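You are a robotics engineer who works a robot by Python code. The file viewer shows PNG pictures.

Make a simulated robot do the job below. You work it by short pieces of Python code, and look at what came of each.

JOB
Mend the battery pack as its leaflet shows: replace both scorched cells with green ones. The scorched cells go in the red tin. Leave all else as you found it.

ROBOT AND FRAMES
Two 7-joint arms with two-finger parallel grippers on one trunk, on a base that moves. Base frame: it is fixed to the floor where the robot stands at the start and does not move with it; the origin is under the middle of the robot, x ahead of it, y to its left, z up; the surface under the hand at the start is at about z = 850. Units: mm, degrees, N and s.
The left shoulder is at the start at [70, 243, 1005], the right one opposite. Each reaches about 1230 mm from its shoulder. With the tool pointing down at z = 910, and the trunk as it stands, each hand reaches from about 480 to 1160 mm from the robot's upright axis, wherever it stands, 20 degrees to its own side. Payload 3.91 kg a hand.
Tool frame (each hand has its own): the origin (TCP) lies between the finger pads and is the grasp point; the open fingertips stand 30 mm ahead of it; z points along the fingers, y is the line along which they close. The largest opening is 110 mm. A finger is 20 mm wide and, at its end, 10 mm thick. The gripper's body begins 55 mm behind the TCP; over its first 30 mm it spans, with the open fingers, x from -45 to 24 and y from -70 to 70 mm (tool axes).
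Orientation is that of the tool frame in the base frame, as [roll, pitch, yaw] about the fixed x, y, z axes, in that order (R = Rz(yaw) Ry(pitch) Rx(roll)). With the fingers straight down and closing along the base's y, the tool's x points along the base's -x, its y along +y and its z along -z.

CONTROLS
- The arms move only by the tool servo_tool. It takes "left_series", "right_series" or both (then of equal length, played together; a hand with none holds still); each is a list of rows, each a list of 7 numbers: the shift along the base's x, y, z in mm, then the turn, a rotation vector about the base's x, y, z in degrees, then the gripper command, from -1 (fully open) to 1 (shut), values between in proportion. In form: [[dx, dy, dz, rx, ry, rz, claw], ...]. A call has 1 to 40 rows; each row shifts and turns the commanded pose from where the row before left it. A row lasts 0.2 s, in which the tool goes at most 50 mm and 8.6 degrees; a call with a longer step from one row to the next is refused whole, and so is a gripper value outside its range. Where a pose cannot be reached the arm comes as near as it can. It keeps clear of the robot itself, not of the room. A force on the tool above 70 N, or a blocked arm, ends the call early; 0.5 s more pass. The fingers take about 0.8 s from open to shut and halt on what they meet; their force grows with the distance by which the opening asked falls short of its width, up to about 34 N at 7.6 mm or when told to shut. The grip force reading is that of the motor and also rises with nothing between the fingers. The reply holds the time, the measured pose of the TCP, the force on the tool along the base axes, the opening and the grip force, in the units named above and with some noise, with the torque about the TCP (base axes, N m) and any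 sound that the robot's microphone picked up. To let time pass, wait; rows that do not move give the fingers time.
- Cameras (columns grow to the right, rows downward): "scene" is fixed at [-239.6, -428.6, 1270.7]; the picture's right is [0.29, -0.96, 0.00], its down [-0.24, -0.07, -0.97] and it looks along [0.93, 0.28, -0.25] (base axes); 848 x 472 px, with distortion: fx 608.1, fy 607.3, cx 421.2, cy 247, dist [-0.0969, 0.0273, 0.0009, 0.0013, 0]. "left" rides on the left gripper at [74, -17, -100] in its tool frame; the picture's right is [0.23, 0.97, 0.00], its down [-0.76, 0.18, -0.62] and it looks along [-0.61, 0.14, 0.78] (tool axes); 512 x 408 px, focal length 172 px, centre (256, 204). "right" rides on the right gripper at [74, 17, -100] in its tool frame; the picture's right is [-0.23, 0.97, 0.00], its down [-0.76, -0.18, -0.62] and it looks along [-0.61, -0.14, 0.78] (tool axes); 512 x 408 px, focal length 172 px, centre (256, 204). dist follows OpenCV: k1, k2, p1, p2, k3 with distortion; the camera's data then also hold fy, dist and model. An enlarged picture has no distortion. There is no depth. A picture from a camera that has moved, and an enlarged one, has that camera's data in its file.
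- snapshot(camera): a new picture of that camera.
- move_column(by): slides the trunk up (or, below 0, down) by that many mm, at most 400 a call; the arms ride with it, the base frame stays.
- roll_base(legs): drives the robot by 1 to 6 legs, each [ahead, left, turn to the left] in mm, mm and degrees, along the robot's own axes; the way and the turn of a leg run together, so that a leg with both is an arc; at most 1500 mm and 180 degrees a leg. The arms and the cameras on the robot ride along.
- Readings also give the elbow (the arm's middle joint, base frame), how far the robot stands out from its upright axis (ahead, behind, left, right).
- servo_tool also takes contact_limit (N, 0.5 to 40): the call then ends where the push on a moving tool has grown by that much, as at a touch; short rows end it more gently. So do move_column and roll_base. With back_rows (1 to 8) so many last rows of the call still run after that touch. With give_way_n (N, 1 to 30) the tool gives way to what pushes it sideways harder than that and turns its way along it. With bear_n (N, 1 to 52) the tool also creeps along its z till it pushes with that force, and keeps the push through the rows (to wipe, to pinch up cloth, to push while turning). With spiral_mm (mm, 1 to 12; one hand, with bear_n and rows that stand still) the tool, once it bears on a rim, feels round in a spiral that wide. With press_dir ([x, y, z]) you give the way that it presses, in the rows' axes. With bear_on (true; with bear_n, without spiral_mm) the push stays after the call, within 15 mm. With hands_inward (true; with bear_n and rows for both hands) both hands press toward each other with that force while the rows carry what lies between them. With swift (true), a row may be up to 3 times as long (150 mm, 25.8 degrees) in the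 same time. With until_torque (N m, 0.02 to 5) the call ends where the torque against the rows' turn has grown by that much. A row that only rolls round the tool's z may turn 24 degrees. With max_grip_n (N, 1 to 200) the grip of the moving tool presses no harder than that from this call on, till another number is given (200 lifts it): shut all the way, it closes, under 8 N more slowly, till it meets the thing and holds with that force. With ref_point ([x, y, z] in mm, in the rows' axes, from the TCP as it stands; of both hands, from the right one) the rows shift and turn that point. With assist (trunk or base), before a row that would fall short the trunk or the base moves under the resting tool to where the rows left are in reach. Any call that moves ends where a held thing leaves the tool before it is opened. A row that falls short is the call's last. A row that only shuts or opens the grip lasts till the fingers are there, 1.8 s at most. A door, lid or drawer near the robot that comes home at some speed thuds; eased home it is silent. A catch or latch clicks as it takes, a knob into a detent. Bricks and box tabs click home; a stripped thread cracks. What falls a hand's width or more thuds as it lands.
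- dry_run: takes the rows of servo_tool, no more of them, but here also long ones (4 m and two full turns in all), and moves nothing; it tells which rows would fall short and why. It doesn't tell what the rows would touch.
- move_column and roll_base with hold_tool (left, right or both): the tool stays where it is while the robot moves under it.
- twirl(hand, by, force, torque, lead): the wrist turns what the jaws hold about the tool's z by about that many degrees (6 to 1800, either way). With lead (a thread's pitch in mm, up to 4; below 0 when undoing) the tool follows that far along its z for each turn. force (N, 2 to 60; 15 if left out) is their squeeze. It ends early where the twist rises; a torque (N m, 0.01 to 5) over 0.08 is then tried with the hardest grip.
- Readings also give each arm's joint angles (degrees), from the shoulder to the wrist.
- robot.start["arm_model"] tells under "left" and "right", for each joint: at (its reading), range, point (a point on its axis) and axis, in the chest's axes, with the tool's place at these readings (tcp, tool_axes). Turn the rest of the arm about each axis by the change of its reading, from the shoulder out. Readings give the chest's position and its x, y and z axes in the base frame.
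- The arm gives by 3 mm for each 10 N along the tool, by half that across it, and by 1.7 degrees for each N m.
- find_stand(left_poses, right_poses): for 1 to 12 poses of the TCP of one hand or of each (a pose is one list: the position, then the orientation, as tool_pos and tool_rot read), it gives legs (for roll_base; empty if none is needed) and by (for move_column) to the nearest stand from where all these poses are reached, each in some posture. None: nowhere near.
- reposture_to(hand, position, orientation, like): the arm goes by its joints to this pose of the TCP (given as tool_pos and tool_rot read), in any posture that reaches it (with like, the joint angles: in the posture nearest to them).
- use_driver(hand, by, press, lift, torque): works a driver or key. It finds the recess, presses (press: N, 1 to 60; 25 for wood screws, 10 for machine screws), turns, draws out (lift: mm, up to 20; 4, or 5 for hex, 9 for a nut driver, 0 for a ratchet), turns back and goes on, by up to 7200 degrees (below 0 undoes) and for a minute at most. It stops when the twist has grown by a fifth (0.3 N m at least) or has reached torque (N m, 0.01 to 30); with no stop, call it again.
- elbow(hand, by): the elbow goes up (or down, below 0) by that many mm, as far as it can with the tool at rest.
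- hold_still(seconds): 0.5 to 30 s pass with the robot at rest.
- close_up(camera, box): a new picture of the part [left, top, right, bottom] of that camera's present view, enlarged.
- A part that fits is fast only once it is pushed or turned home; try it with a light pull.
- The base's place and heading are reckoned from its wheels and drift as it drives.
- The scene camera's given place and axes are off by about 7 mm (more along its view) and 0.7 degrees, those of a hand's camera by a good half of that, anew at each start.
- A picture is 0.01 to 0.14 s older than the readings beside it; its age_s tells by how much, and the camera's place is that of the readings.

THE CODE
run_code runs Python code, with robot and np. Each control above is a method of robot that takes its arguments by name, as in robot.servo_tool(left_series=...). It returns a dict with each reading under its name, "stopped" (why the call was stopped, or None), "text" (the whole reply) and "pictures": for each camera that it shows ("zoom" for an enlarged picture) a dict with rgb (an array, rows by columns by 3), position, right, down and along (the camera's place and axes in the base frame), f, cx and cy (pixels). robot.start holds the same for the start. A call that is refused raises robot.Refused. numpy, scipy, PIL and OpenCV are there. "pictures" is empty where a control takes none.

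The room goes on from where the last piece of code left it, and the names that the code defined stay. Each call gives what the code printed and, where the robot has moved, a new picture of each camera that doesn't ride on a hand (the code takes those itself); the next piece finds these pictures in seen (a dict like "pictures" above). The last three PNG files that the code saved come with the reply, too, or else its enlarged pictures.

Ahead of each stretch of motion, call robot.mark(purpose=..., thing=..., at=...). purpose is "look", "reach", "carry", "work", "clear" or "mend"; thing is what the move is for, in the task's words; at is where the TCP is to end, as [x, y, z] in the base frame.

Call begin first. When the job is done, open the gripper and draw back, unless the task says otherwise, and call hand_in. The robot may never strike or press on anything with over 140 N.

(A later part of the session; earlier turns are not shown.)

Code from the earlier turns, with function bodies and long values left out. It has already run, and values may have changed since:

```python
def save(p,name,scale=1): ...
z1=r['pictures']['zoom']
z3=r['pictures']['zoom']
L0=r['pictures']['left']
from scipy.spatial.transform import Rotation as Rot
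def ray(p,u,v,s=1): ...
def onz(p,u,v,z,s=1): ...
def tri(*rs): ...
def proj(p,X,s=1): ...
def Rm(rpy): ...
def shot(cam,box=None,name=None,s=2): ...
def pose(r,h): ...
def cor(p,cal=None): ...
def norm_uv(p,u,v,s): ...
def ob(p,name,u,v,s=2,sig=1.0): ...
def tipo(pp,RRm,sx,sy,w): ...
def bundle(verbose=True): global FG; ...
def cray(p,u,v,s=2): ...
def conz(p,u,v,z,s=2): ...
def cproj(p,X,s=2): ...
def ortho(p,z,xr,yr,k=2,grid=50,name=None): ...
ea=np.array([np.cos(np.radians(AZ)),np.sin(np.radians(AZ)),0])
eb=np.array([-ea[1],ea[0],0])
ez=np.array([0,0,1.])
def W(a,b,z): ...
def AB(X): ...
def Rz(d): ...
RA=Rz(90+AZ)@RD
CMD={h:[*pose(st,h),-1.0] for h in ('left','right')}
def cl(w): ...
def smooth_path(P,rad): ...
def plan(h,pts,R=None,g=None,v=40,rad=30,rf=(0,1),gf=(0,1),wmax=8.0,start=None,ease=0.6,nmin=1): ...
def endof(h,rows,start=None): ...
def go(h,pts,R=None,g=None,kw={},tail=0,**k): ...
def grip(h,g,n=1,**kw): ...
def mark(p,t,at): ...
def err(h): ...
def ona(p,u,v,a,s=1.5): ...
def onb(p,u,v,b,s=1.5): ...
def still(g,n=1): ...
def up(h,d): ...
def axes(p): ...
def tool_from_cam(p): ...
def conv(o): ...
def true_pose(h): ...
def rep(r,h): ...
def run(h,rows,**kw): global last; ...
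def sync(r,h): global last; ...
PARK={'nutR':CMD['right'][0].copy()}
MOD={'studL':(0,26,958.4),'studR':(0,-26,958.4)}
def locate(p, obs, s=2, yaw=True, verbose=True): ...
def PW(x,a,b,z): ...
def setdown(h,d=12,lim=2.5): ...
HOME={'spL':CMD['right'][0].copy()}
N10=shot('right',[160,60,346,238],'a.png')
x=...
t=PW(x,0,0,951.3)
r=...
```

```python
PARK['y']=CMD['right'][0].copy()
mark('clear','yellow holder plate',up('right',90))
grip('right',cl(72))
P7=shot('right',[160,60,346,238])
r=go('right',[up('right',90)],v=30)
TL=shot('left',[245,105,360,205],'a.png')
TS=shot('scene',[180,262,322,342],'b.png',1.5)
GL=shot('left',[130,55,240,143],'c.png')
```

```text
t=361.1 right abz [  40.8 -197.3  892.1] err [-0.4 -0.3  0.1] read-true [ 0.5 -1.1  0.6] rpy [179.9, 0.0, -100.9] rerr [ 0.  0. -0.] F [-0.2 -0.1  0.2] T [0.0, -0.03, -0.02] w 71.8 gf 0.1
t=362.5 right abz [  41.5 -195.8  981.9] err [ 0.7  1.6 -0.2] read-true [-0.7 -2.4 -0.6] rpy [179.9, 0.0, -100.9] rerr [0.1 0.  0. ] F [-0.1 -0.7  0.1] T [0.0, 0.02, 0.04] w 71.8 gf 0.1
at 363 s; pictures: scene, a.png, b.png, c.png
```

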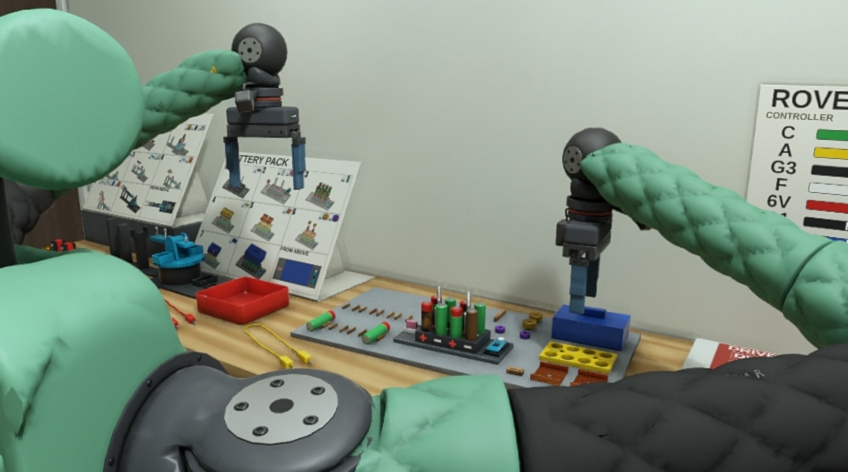

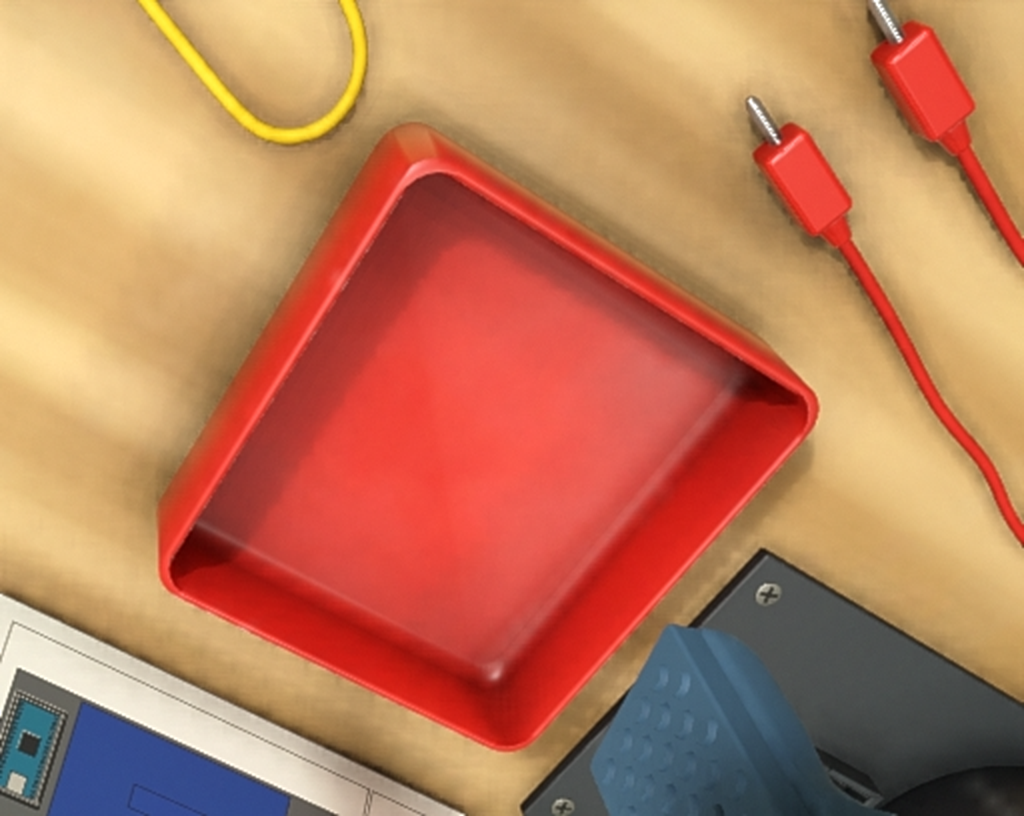

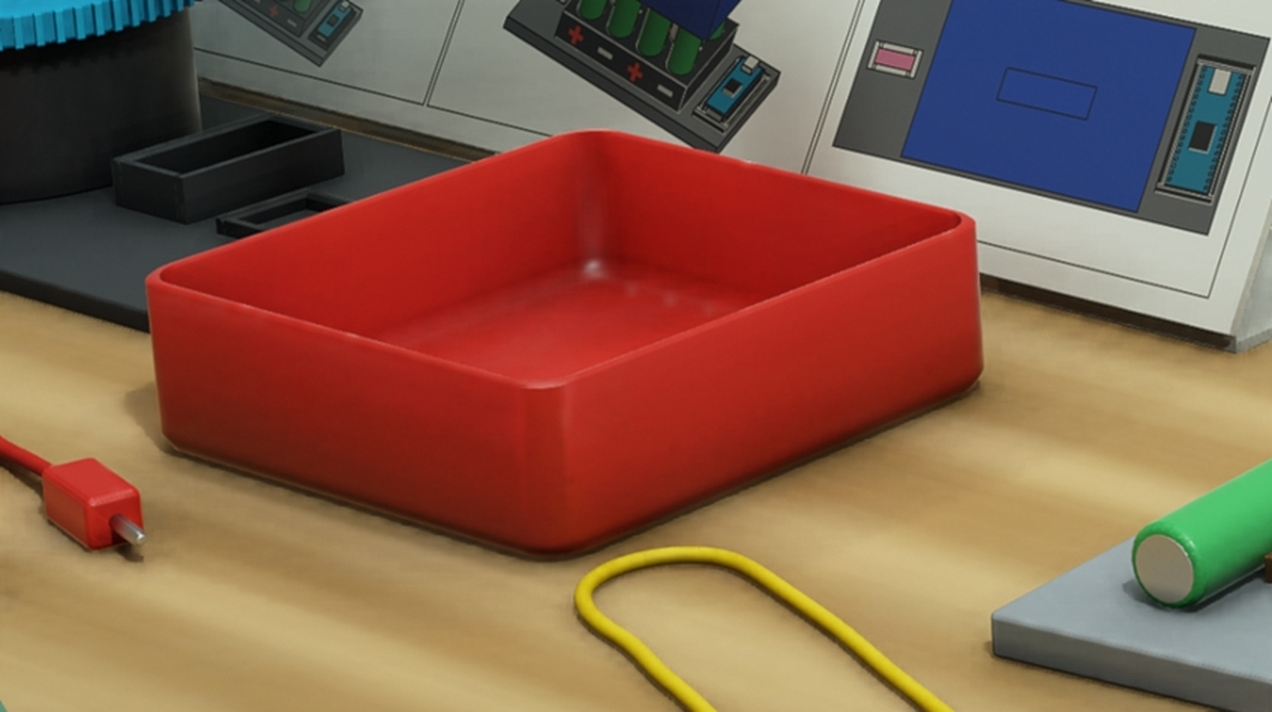

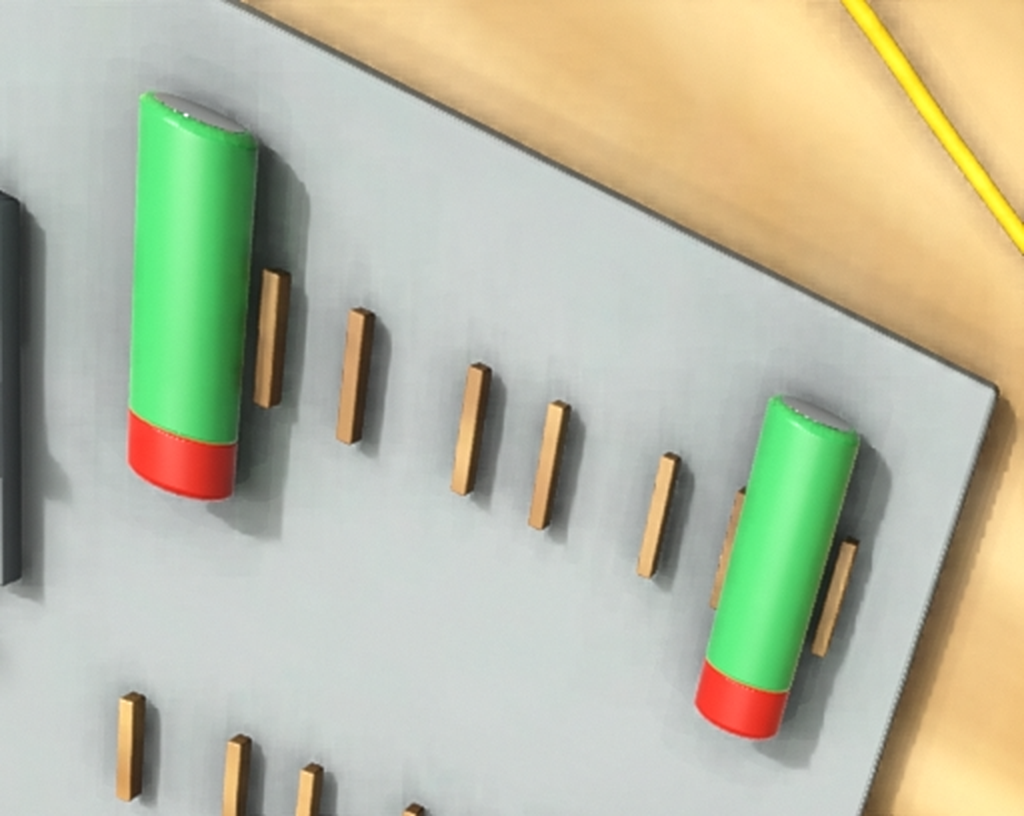

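```python
for a_,b_ in (((424,166),(545,387)),((817,404),(150,277)),((512,750),(598,131)),((164,583),(972,217)),((405,124),(550,556))):
    X,e=tri(cray(TL,*a_),cray(TS,*b_,1.5)); print('tin',X,AB(X),e)
print('leaflet foot',AB(conz(TS,1237,348,851,1.5)))
print('leaflet top R',AB(tri(cray(z1,666,53,1),cray(z1,666,53,1))[0]) if 0 else onb(z1,666,53,340,1), onb(z1,541,461,325,1))
print('rail',AB(tri(cray(GL,652,576),cray(z3,287,245,1))[0]))
for uv in ((270,272),(262,406),(848,543),(818,655)): print('rail',AB(conz(GL,*uv,865.5)))
print('g1',AB(conz(GL,198,113,869)),AB(conz(GL,182,468,869)),'g2',AB(conz(GL,816,414,869)),AB(conz(GL,740,715,869)))
BETA=60
def Rpack(taz,beta=BETA):
    t=np.cos(np.radians(taz))*ea+np.sin(np.radians(taz))*eb; c,s=np.cos(np.radians(beta)),np.sin(np.radians(beta))
    z=-c*ez-s*t; xx=s*ez-c*t; return np.stack([xx,np.cross(z,xx),z],1)
def Rmat(uaz,beta=BETA):
    u=np.cos(np.radians(uaz))*ea+np.sin(np.radians(uaz))*eb; c,s=np.cos(np.radians(beta)),np.sin(np.radians(beta))
    z=-c*u-s*ez; xx=s*u-c*ez; return np.stack([xx,np.cross(z,xx),z],1)
DT=2.7
def tcp_at(X,R): return X-(30-DT)*R[:,2]
def dry(h,seq):
    s=[CMD[h][0].copy(),CMD[h][1].copy(),CMD[h][2]]; rows=[]
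    for p,R in seq:
        rows.append([*map(float,p-s[0]),*map(float,Rot.from_matrix(R@s[1].T).as_rotvec(degrees=True)),float(s[2])]); s=[p,R,s[2]]
    print(np.round([np.linalg.norm(r_[3:6]) for r_ in rows]))
    try: print(robot.dry_run(**{h+'_series':rows})['text'])
    except robot.Refused as e: print('refused',e)
CMD['left'][0],CMD['left'][1]=true_pose('left')
RP1=Rpack(127); RP4=Rpack(-127)
for uaz in (0,90,127,180):
    Rt=Rmat(uaz)
    print('tin u az',uaz)
    dry('left',[(tcp_at(W(-17,39,917.6),RP1),RP1),(tcp_at(W(-17,39,960),RP1),RP1),(tcp_at(W(-20,430,865),Rt),Rt),(tcp_at(W(-16,240,869),Rmat(0)),Rmat(0)),(tcp_at(W(-17,39,960),RP1),RP1)])
for uaz in (180,-127,-90):
    Rt=Rmat(uaz); print('R tin u az',uaz)
    dry('right',[(tcp_at(W(-17,-39,917.6),RP4),RP4),(tcp_at(W(-17,-39,960),RP4),RP4),(tcp_at(W(-50,430,865),Rt),Rt),(tcp_at(W(-49,125,869),Rmat(180)),Rmat(180)),(tcp_at(W(-17,-39,960),RP4),RP4)])
```

```text
tin [631.1 166.5 890.7] [-84.4 379.2 890.7] [0. 0.]
tin [662.4 284.1 892.3] [-75.6 500.5 892.3] [0.3 0.3]
tin [783.3 250.9 890.8] [ 49.4 490.6 890.8] [0.5 0.5]
tin [749.8 133.9 891.6] [ 38.4 369.4 891.6] [0.2 0.2]
tin [630.  167.8 854. ] [-85.7 380.2 854. ] [0.1 0.1]
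leaflet foot [ 85.7 334.5 851. ]
leaflet top R [ 265.4  340.  1111.5] [ 74.5 325.  858.2]
rail [-26.5 218.  871.3]
rail [-44.9 135.7 865.5]
rail [-21.1 136.1 865.5]
rail [-44.2 249.9 865.5]
rail [-20.4 250.2 865.5]
g1 [-65.4 123.3 869. ] [ -4.4 123.6 869. ] g2 [-64.8 237.7 869. ] [ -2.5 238.2 869. ]
tin u az 0
[126.   0. 101.   0. 101.]
every row is in reach
tin u az 90
[126.   0. 154.  90. 101.]
every row is in reach
tin u az 127
[126.   0. 180. 127. 101.]
left hand would fall short: row 3, 4, 5 (row 3: joint 7 at its end (1 is at the shoulder); short by 24.0 mm and 13.0 degrees; another posture of the arm reaches the last pose; with assist the robot looks for a place from which the rows are in reach)
tin u az 180
[126.   0. 143. 180. 101.]
left hand would fall short: row 4, 5 (row 4: joint 7 at its end (1 is at the shoulder); short by 141.0 mm and 133.0 degrees; another posture of the arm reaches the last pose; with assist the robot looks for a place from which the rows are in reach)
R tin u az 180
[148.   0. 143.   0. 143.]
right hand would fall short: row 3, 4, 5 (row 3: joint 3, 7 at its end (1 is at the shoulder); short by 350.0 mm and 102.0 degrees; another posture of the arm reaches the last pose; with assist the robot looks for a place from which the rows are in reach)
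R tin u az -127
[148.   0. 180.  53. 143.]
right hand would fall short: row 5 (row 5: joint 6, 7 at its end (1 is at the shoulder); short by 4.0 mm and 3.0 degrees; another posture of the arm reaches the last pose; with assist the robot looks for a place from which the rows are in reach)
R tin u az -90
[148.   0. 154.  90. 143.]
right hand would fall short: row 3, 4, 5 (row 3: the arm would meet the other arm; short by 120.0 mm and 38.0 degrees; another posture of the arm reaches the last pose; with assist the robot looks for a place from which the rows are in reach)
at 363 s; pictures: scene
```

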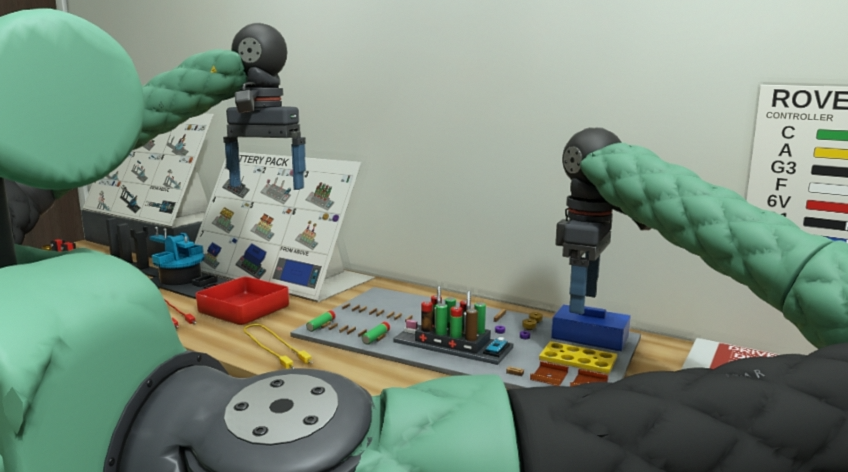

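```python
FL_=np.diag([-1,-1,1.])
RP1=Rpack(127)@FL_; RP4=Rpack(-127)@FL_; RM1=Rmat(0)@FL_; RM4=Rmat(180)@FL_
dry('left',[(tcp_at(W(-17,39,917.6),RP1),RP1),(tcp_at(W(-17,39,960),RP1),RP1),(tcp_at(W(-20,450,930),RM1),RM1),(tcp_at(W(-10,450,865),RM1),RM1),(tcp_at(W(-16,240,869),RM1),RM1),(tcp_at(W(-17,39,960),RP1),RP1)])
dry('right',[(tcp_at(W(-17,-39,917.6),RP4),RP4),(tcp_at(W(-17,-39,960),RP4),RP4),(tcp_at(W(-49,125,930),RM4),RM4),(tcp_at(W(-49,125,869),RM4),RM4),(tcp_at(W(-17,-39,960),RP4),RP4)])
pre=tcp_at(W(-17,39,917.6),RP1)-30*RP1[:,2]
rows=plan('left',[pre-50*RP1[:,2]+[0,0,10],pre],RP1,cl(34),rad=50,rf=(0,0.9),gf=(0.1,0.8))
print(len(rows),robot.dry_run(left_series=rows)['text'], AB(pre))
s=CMD['left']
for i in range(0,len(rows)+1,2):
    p,R,g=endof('left',rows[:i]) if i else CMD['left']
    print(i,'tip',AB(p+30*R[:,2]),'cam',AB(p+R@[110,-17,-119]))
```

```text
[ 85.   0. 101.   0.   0. 101.]
every row is in reach
[ 70.   0. 143.   0. 143.]
every row is in reach
16 every row is in reach [-46.9  78.6 946.2]
0 tip [ -67.3  311.5 1107.1] cam [-171.9  274.  1256.3]
2 tip [ -64.6  296.3 1096.4] cam [-187.3  276.4 1234.8]
4 tip [ -61.7  270.9 1078.8] cam [-202.6  274.7 1200.3]
6 tip [ -58.9  230.9 1051.7] cam [-214.6  266.1 1147.1]
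8 tip [ -57.   180.6 1018.2] cam [-217.9  250.1 1080.6]
10 tip [-56.3 130.4 985.2] cam [-210.8  229.7 1014.6]
12 tip [-49.   92.1 958.4] cam [-190.7  212.5  961.2]
14 tip [-39.   69.4 941.9] cam [-166.4  203.8  924.7]
16 tip [-31.2  57.9 931.2] cam [-155.6  194.6  910.5]
at 363 s; pictures: scene
```

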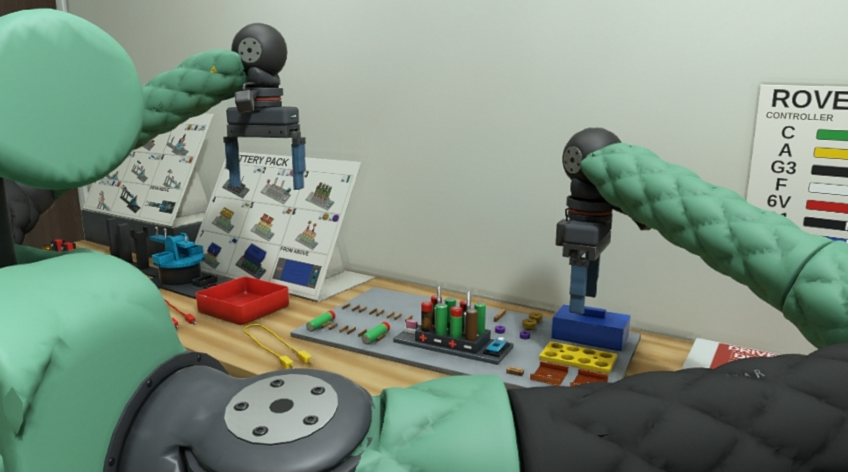

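```python
mark('reach','left scorched cell',tcp_at(W(-17,39,917.6),RP1))
r=run('left',rows,max_grip_n=25)
print(r['left_joint angles'],r['left_elbow'])
K1f=shot('left',None,'c.png')
K1=shot('left',[176,70,346,206],'a.png')
K1s=shot('scene',[365,275,507,355],'b.png',1.5)
```

```text
t=366.9 left abz [-48.1  80.7 947.1] err [-1.2  2.1  0.9] read-true [-0.7 -0.5 -2. ] rpy [-179.3, 59.8, 117.1] rerr [0.1 0.3 0.2] F [ 0.5  0.2 -0.6] T [0.0, 0.02, -0.02] w 34.1 gf 0.1
[83.5, 33.3, -77.7, 129.4, -125.3, 50.6, -137.4] [538.6, 508.2, 957.6]
at 367 s; pictures: scene, c.png, a.png, b.png
```

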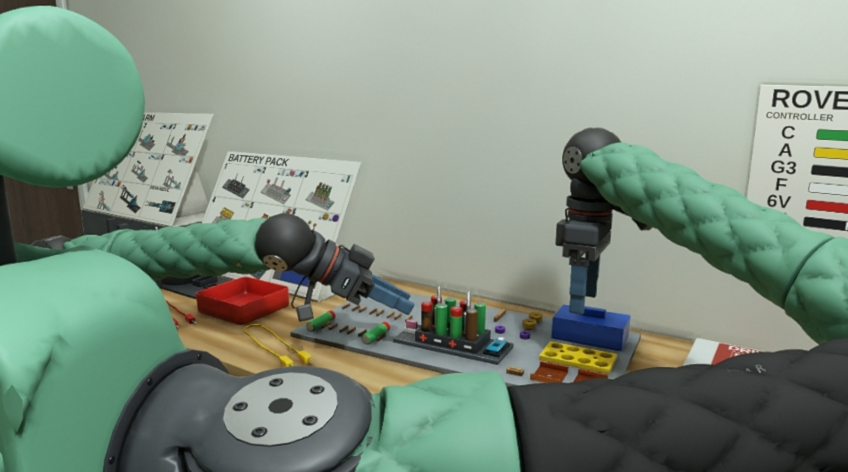

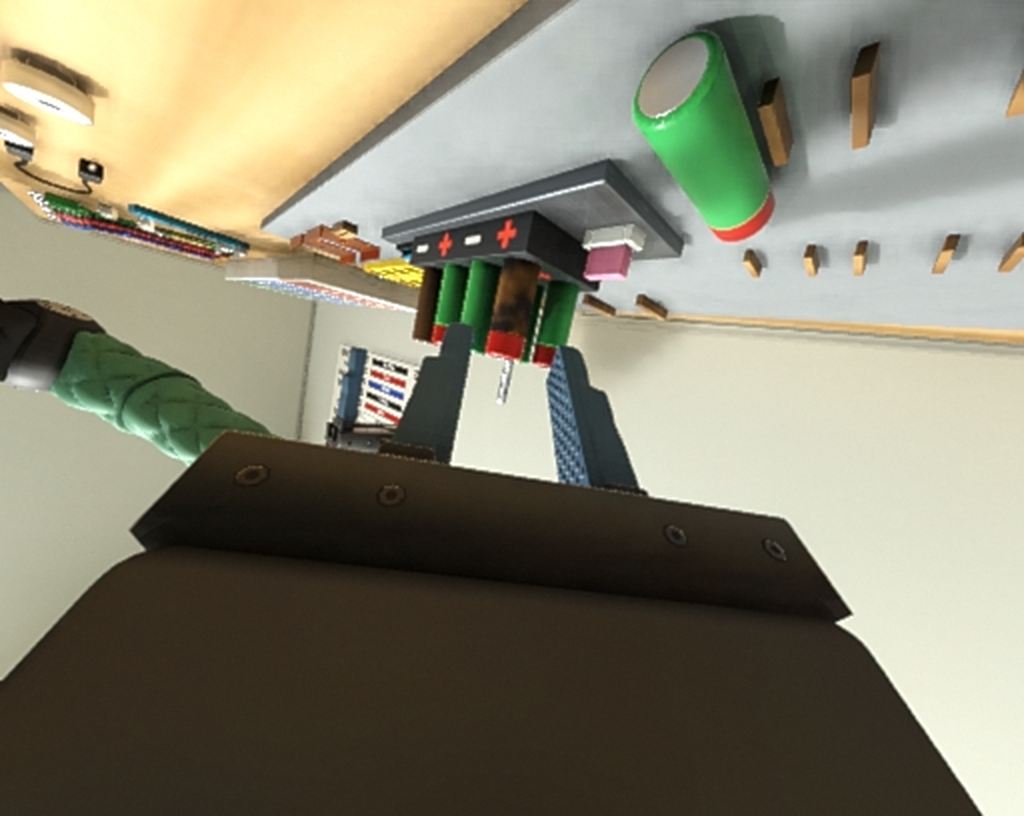

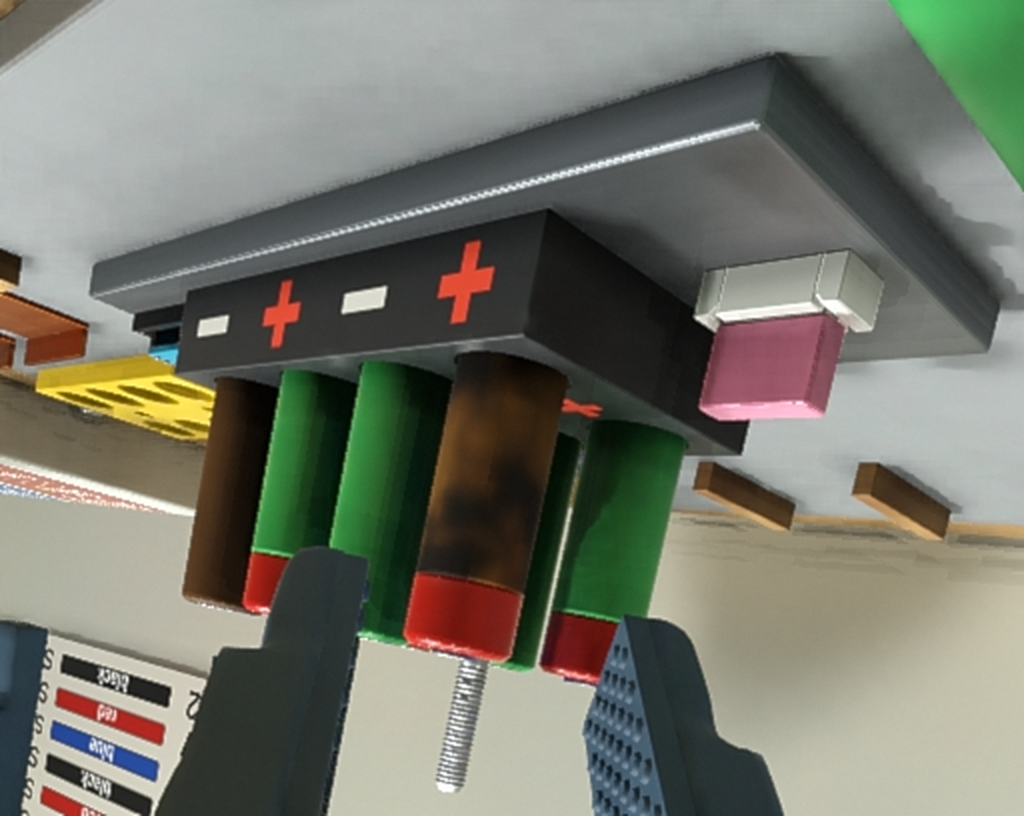

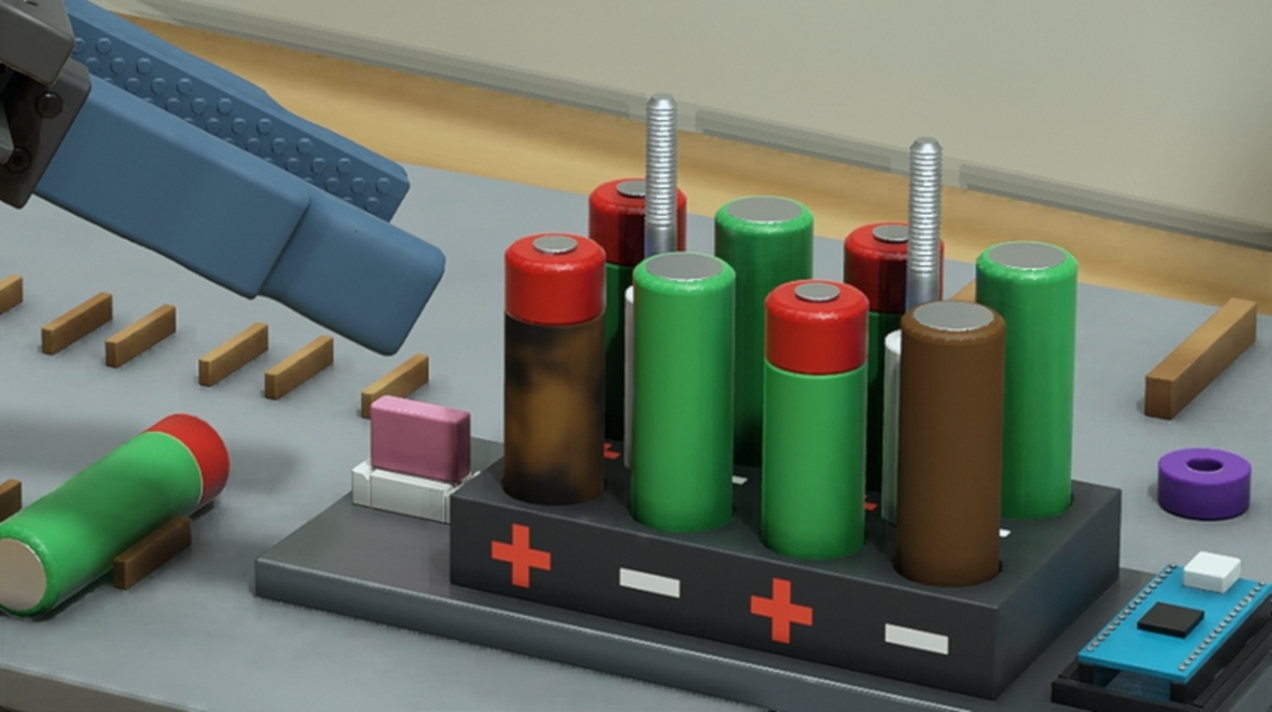

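```python
MOD.update(kFLb=(-29.2,54,868.0),kFRb=(-29.2,-54,868.0))
x=locate(K1,dict(studL=(449,789),bFL=(760,125),bBL=(989,351),bFR=(89,293),kFL=(527,338),kFLb=(549,209),kBL=(743,455),kFR=(175,374),p1=(466,282),m1=(364,299),p2=(281,314),m2=(213,326)))
pk,Rk=tool_from_cam(K1)
print('tips pred',[cproj(K1,pk+Rk@np.array([sx*9.7,sy*(17.05+1.3),30.1])) for sx,sy in((1,-1),(1,1),(-1,1))],'seen (366,560),(625,616),(583,728)')
xs=locate(K1s,dict(studL=(661,98),studR=(926,142),F1=(554,243),F2=(685,266),F3=(817,291),F4=(953,316),B2=(765,209),B4=(1027,255),kFL=(451,495),kFR=(995,606),kBR=(1121,489),p1=(521,555),p2=(781,611)),1.5)
print('scene tips pred',[cproj(K1s,pk+Rk@np.array([sx*9.7,sy*(17.05+1.3),30.1]),1.5) for sx,sy in((1,-1),(-1,-1),(1,1),(-1,1))])
```

```text
pack shift [0.54, -1.54, 1.06, -0.04] res px {'studL': [1.0, 2.0], 'bFL': [-1.0, -3.0], 'bBL': [-4.0, -2.0], 'bFR': [-5.0, 4.0], 'kFL': [1.0, -5.0], 'kFLb': [4.0, -2.0], 'kBL': [-3.0, -5.0], 'kFR': [-1.0, 1.0], 'p1': [2.0, 2.0], 'm1': [2.0, 3.0], 'p2': [1.0, 2.0], 'm2': [-0.0, 2.0]}
tool in pack frame [-48.7  82.2 946.1]
tips pred [array([367. , 558.8]), array([626.5, 613.2]), array([586.8, 725.2])] seen (366,560),(625,616),(583,728)
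pack shift [2.51, 0.45, -1.48, -0.54] res px {'studL': [1.0, -1.0], 'studR': [-2.0, -2.0], 'F1': [1.0, -1.0], 'F2': [-1.0, -0.0], 'F3': [-1.0, -1.0], 'F4': [-2.0, -2.0], 'B2': [-0.0, -0.0], 'B4': [-1.0, -1.0], 'kFL': [0.0, 3.0], 'kFR': [2.0, 5.0], 'kBR': [0.0, 5.0], 'p1': [2.0, 1.0], 'p2': [1.0, 0.0]}
scene tips pred [array([397.4, 337.9]), array([451.3, 245.3]), array([367. , 267.2]), array([418.9, 177.7])]
at 367 s; pictures: none, as the robot has not moved
```

```python
t=tcp_at(PW(x,-17,39,917.6),RP1)
r=go('left',[t],RP1,v=9,tail=1)
print(r['left_elbow'])
K2=shot('left',[176,70,346,206],'a.png')
K2s=shot('scene',[365,275,507,355],'b.png',1.5)
```

```text
t=368.8 left abz [-33.2  57.3 931.9] err [-2.5  1.  -0.4] read-true [-0.6 -0.9 -2.2] rpy [179.8, 60.3, 115.8] rerr [-0.2 -0.3 -0.3] F [ 0.1 -0.8  0.6] T [0.0, 0.01, -0.01] w 34.1 gf 0.1
[552.3, 485.4, 946.2]
at 369 s; pictures: scene, a.png, b.png
```

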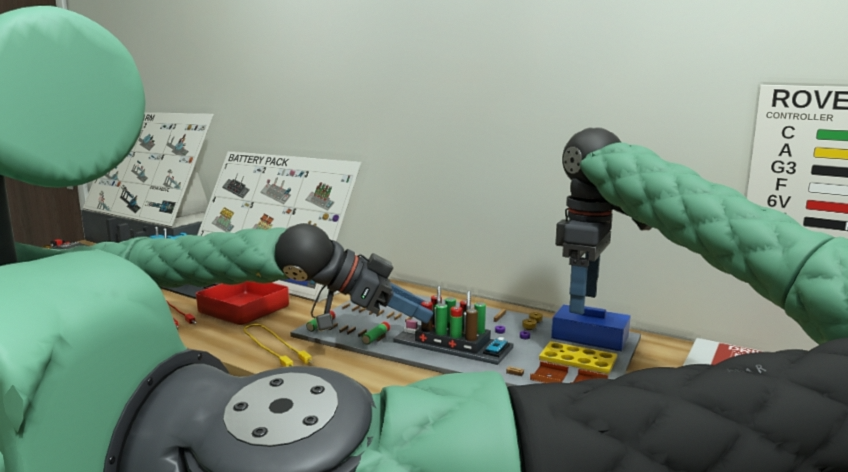

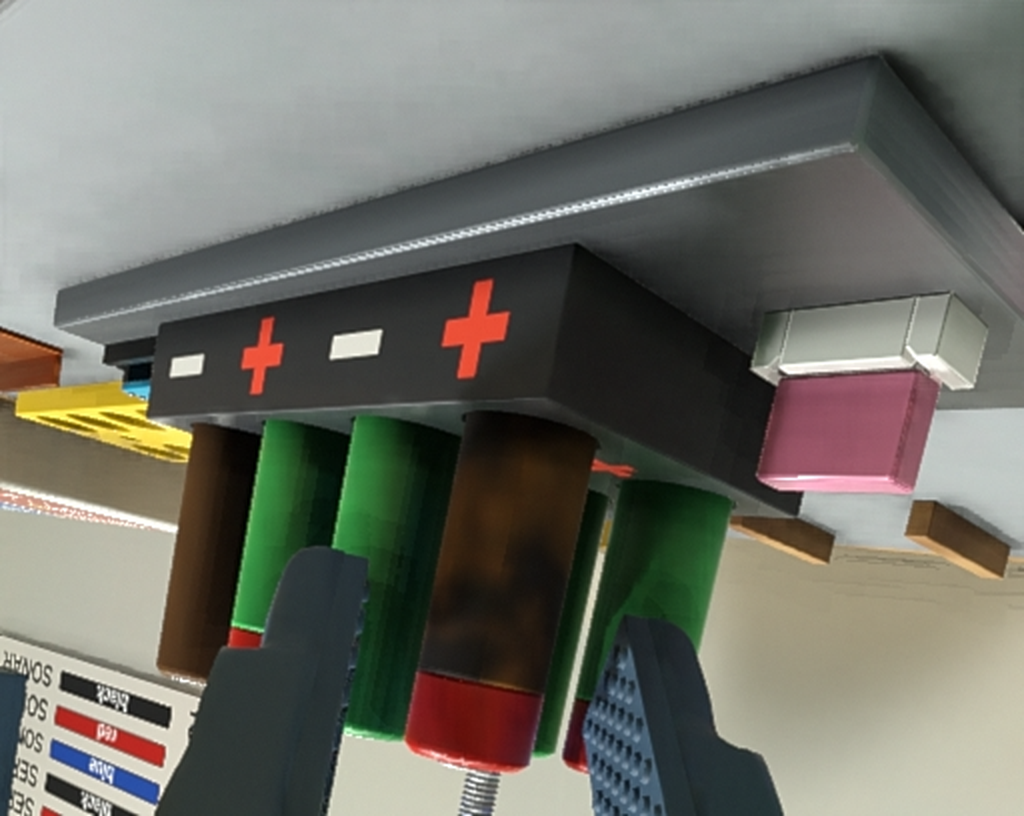

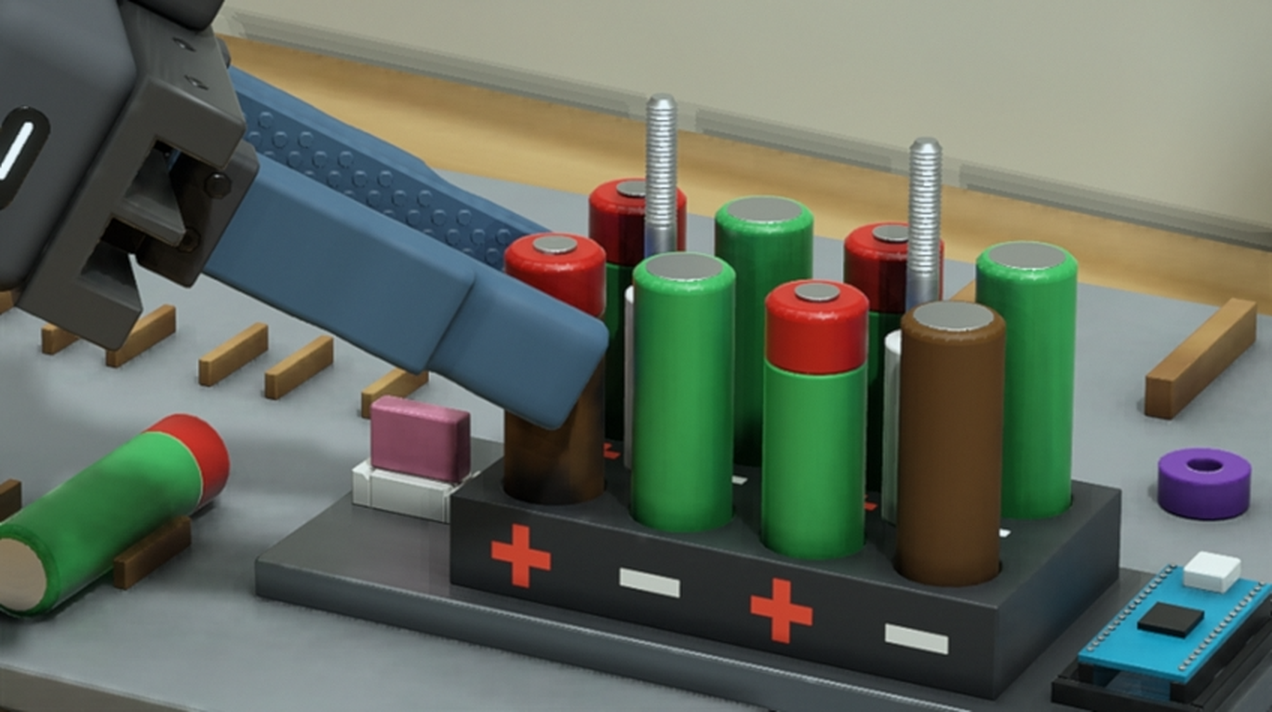

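```python
x=locate(K2,dict(bFL=(857,148),bFR=(54,326),kFL=(548,397),kFLb=(577,243),kBL=(798,515),kFR=(146,418),p1=(476,328),m1=(356,344),p2=(262,356),m2=(186,366)))
pk,Rk=tool_from_cam(K2)
print('cell crossing in tool', Rk.T@(PW(x,-17,39,917.6)-pk))
```

```text
pack shift [-1.03, -1.15, 1.07, -0.1] res px {'bFL': [-3.0, -5.0], 'bFR': [-6.0, 2.0], 'kFL': [3.0, -2.0], 'kFLb': [3.0, -1.0], 'kBL': [-3.0, -4.0], 'kFR': [-1.0, 1.0], 'p1': [1.0, 3.0], 'm1': [1.0, 3.0], 'p2': [0.0, 3.0], 'm2': [0.0, 2.0]}
tool in pack frame [-32.3  58.4 930.9]
cell crossing in tool [-0.7  0.6 28. ]
at 369 s; pictures: none, as the robot has not moved
```

```python
r=grip('left',1,max_grip_n=25)
K3=shot('left',[176,70,346,206])
mark('carry','left scorched cell',tcp_at(W(-10,460,866),RM1))
r=go('left',[up('left',28)],v=5,ease=0,kw=dict(contact_limit=8))
K4=shot('left',[176,70,346,206],'a.png')
K4s=shot('scene',[365,265,507,345],'b.png',1.5)
```

```text
t=369.9 left abz [-32.8  57.4 932.3] err [0.4 0.1 0.3] read-true [-0.6 -0.9 -2.3] rpy [179.9, 60.2, 115.9] rerr [0.  0.1 0. ] F [-0.1 -0.1  0.4] T [-0.12, -0.07, 0.02] w 17.0 gf 23.8
t=371.4 left abz [-31.8  56.  961.7] err [ 1.  -1.4  1.4] read-true [ 1.2  0.5 -1. ] rpy [-179.9, 60.2, 116.0] rerr [0.1 0.1 0. ] F [-0.3  0.7 -0.2] T [0.0, 0.02, 0.01] w 17.1 gf 20.1
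at 371 s; pictures: scene, a.png, b.png
```

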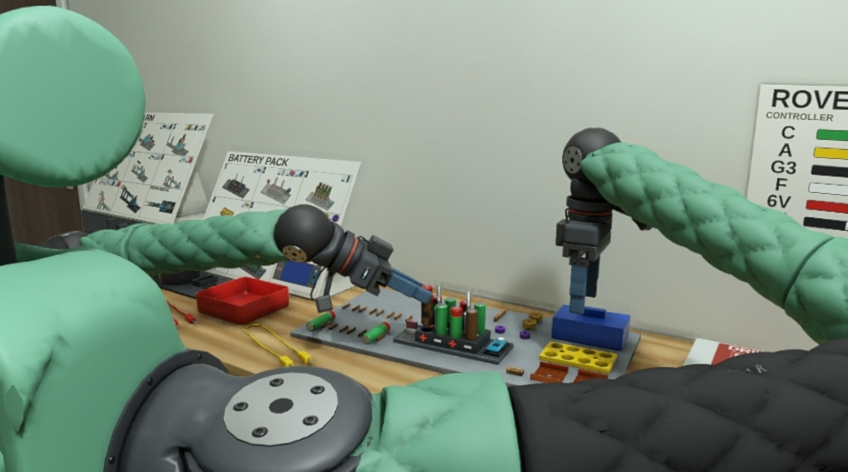

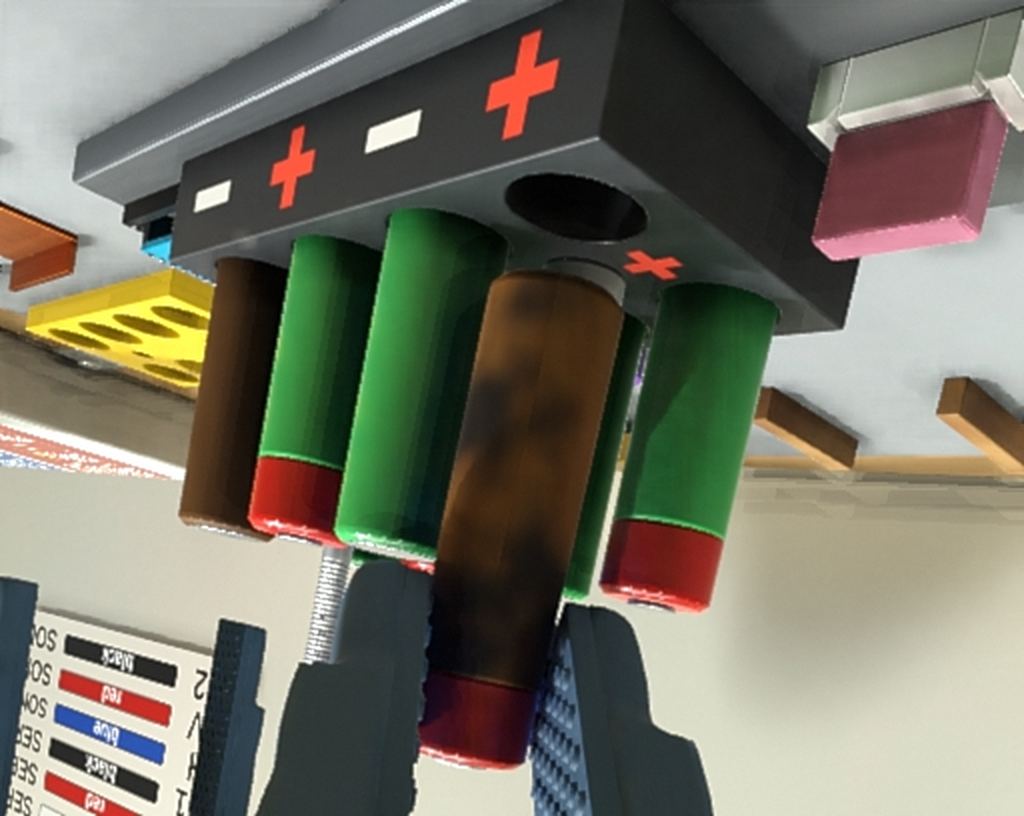

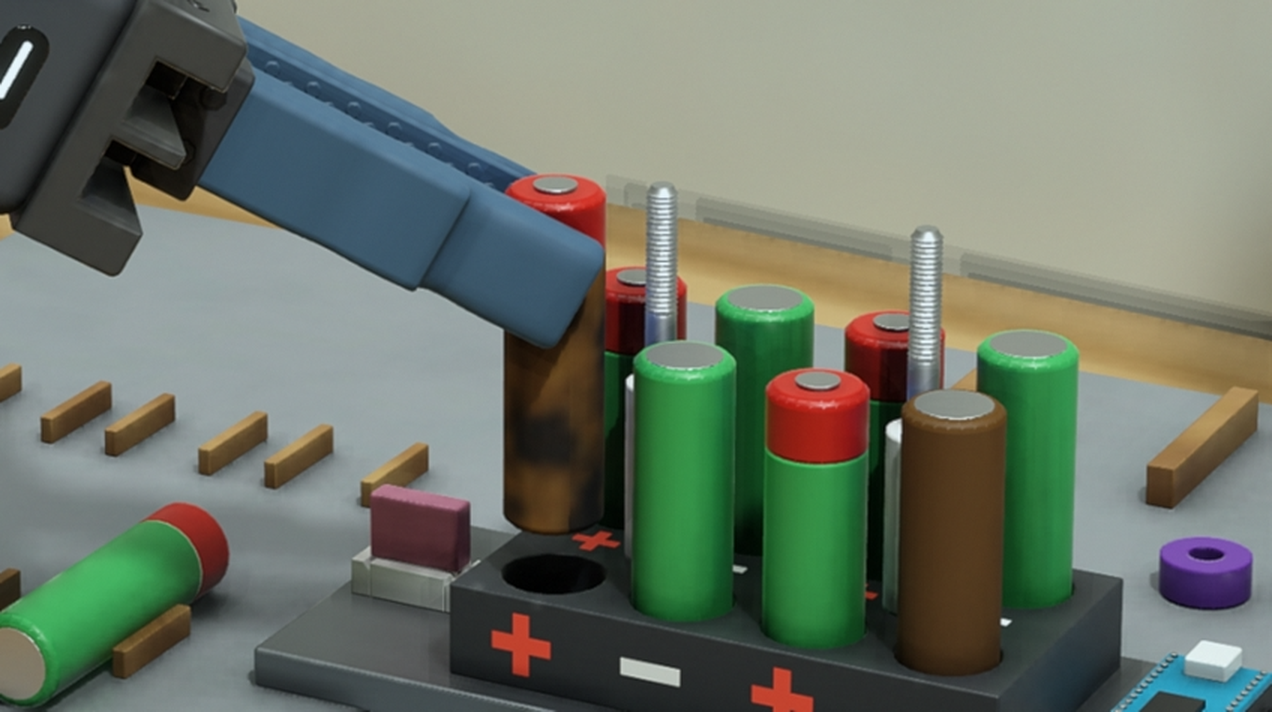

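```python
for a_,b_ in ((cray(TL,30,745),cray(TS,1203,137,1.5)),(cray(L0,559,452),cray(z1,431,309,1)),(cray(L0,503,439),cray(z1,510,324,1)),(cray(L0,478,355),cray(z1,541,461,1))):
    X,e=tri(a_,b_); print(AB(X),e)
def trace(h,rows,pts,step=2):
    for i in list(range(0,len(rows),step))+[len(rows)]:
        p,R,g=endof(h,rows[:i]) if i else CMD[h]
        print(i,*[f'{n} {AB(p+R@np.array(v,float))}' for n,v in pts.items()])
UT=np.array([-np.sin(np.radians(60)),0,-0.5])  # cell axis (to its upper end) in the tool
CX=np.array([0,0,27.3])
tp=dict(cross=CX,bottom=CX-49*UT,cam=[110,-17,-119],wrist=[0,0,-190])
p0=CMD['left'][0]; t1=-RP1[:,2].copy(); t1[2]=0; t1/=np.linalg.norm(t1)
tin1=tcp_at(W(-12,455,872),RM1)
rows=plan('left',[p0+60*t1+[0,0,45],tin1+[0,0,110],tin1],RM1,rad=[40,60],rf=(0.12,0.8))
print(len(rows),robot.dry_run(left_series=rows)['text']); trace('left',rows,tp)
```

```text
[103.6 354.9 893.8] [0.2 0.2]
[128.2 460.9 934.5] [1.7 1.7]
[135.1 391.  931.5] [1.9 1.9]
[ 83.  331.6 854.3] [0. 0.]
25 every row is in reach
0 cross [-17.6  37.  948.1] bottom [-17.6  36.9 899.1] cam [-139.9  172.5  925.5] wrist [-130.2  188.1 1056.3]
2 cross [-26.   48.2 958.6] bottom [-26.   48.1 909.6] cam [-148.3  183.6  936. ] wrist [-138.7  199.3 1066.8]
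4 cross [-37.4  64.1 971.1] bottom [-40.3  65.4 922.2] cam [-164.7  196.3  960.1] wrist [-147.7  208.4 1090.4]
6 cross [-48.7  93.7 983.6] bottom [-58.3  97.8 935.7] cam [-184.2  216.9  998.7] wrist [-150.5  222.1 1126.3]
8 cross [-47.1 141.  985.4] bottom [-64.8 147.9 940.3] cam [-187.1  250.2 1033.2] wrist [-132.9  248.6 1153.6]
10 cross [-39.4 199.8 982.2] bottom [-66.6 208.7 942.4] cam [-175.9  288.3 1067.8] wrist [ -98.5  281.9 1174.5]
12 cross [-31.7 265.7 979.9] bottom [-67.7 275.1 948.1] cam [-153.5  328.4 1102.5] wrist [ -54.   321.1 1188.9]
14 cross [-24.1 332.7 979.1] bottom [-66.9 340.8 956.7] cam [-121.9  368.8 1130.5] wrist [  -5.8  365.1 1193.2]
16 cross [-16.9 394.4 979.5] bottom [-63.6 400.  965.9] cam [ -87.4  407.9 1148.7] wrist [  38.3  410.5 1189. ]
18 cross [-11.5 441.5 963.3] bottom [-60.1 444.3 957.1] cam [ -56.6  437.8 1141.5] wrist [  73.2  447.6 1163.3]
20 cross [-12.1 454.7 928.1] bottom [-61.1 454.7 928.1] cam [ -34.2  437.7 1109.8] wrist [  96.6  454.7 1116.3]
22 cross [-12.  455.  900.1] bottom [-61.  455.  900.1] cam [ -34.1  438.  1081.8] wrist [  96.7  455.  1088.2]
24 cross [-12.  455.  880.3] bottom [-61.  455.  880.3] cam [ -34.1  438.  1062. ] wrist [  96.7  455.  1068.5]
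25 cross [-12. 455. 872.] bottom [-61. 455. 872.] cam [ -34.1  438.  1053.7] wrist [  96.7  455.  1060.2]
at 371 s; pictures: scene
```

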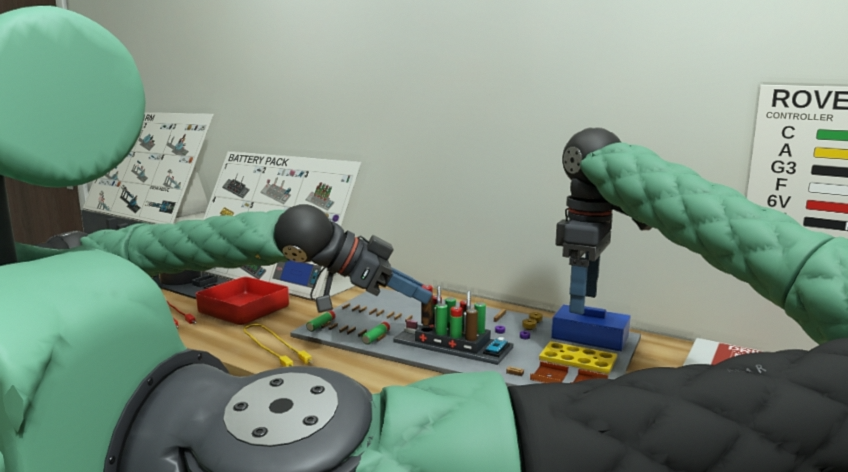

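```python
r=run('left',rows); print(r['left_elbow'],r['left_joint angles'])
T1=shot('left',[156,90,356,250],'a.png')
if not r['stopped'] and r['left_width']>15:
    r=setdown('left',16)
T1s=shot('scene',[180,240,322,340],'b.png',1.5)
```

```text
t=376.8 left abz [  2.5 456.6 894.9] err [ 0.9  1.6 -0.7] read-true [-2.7 -1.1 -2.3] rpy [-180.0, -29.8, 168.9] rerr [-0.  -0.2 -0.2] F [-0.4  0.  -0.5] T [0.0, -0.06, -0.01] w 17.0 gf 20.7
[474.8, 572.1, 1136.9] [110.8, 41.3, -112.1, 97.0, -56.5, 102.9, -139.0]
t=378.3 left abz [  2.6 455.6 888.7] err [ 0.  -1.   9.8] read-true [-3.2  0.3 -2. ] rpy [-180.0, -29.9, 168.9] rerr [-0.   0.1 -0.1] F [0.8 0.8 0.7] T [0.01, 0.02, 0.01] w 17.0 gf 20.1
    ["stopped in row 5 (left hand): the force on the tool changed by as much as was asked; the commanded pose now lies on the row's line, as far along as the tool got"]
at 378 s; pictures: scene, a.png, b.png
```

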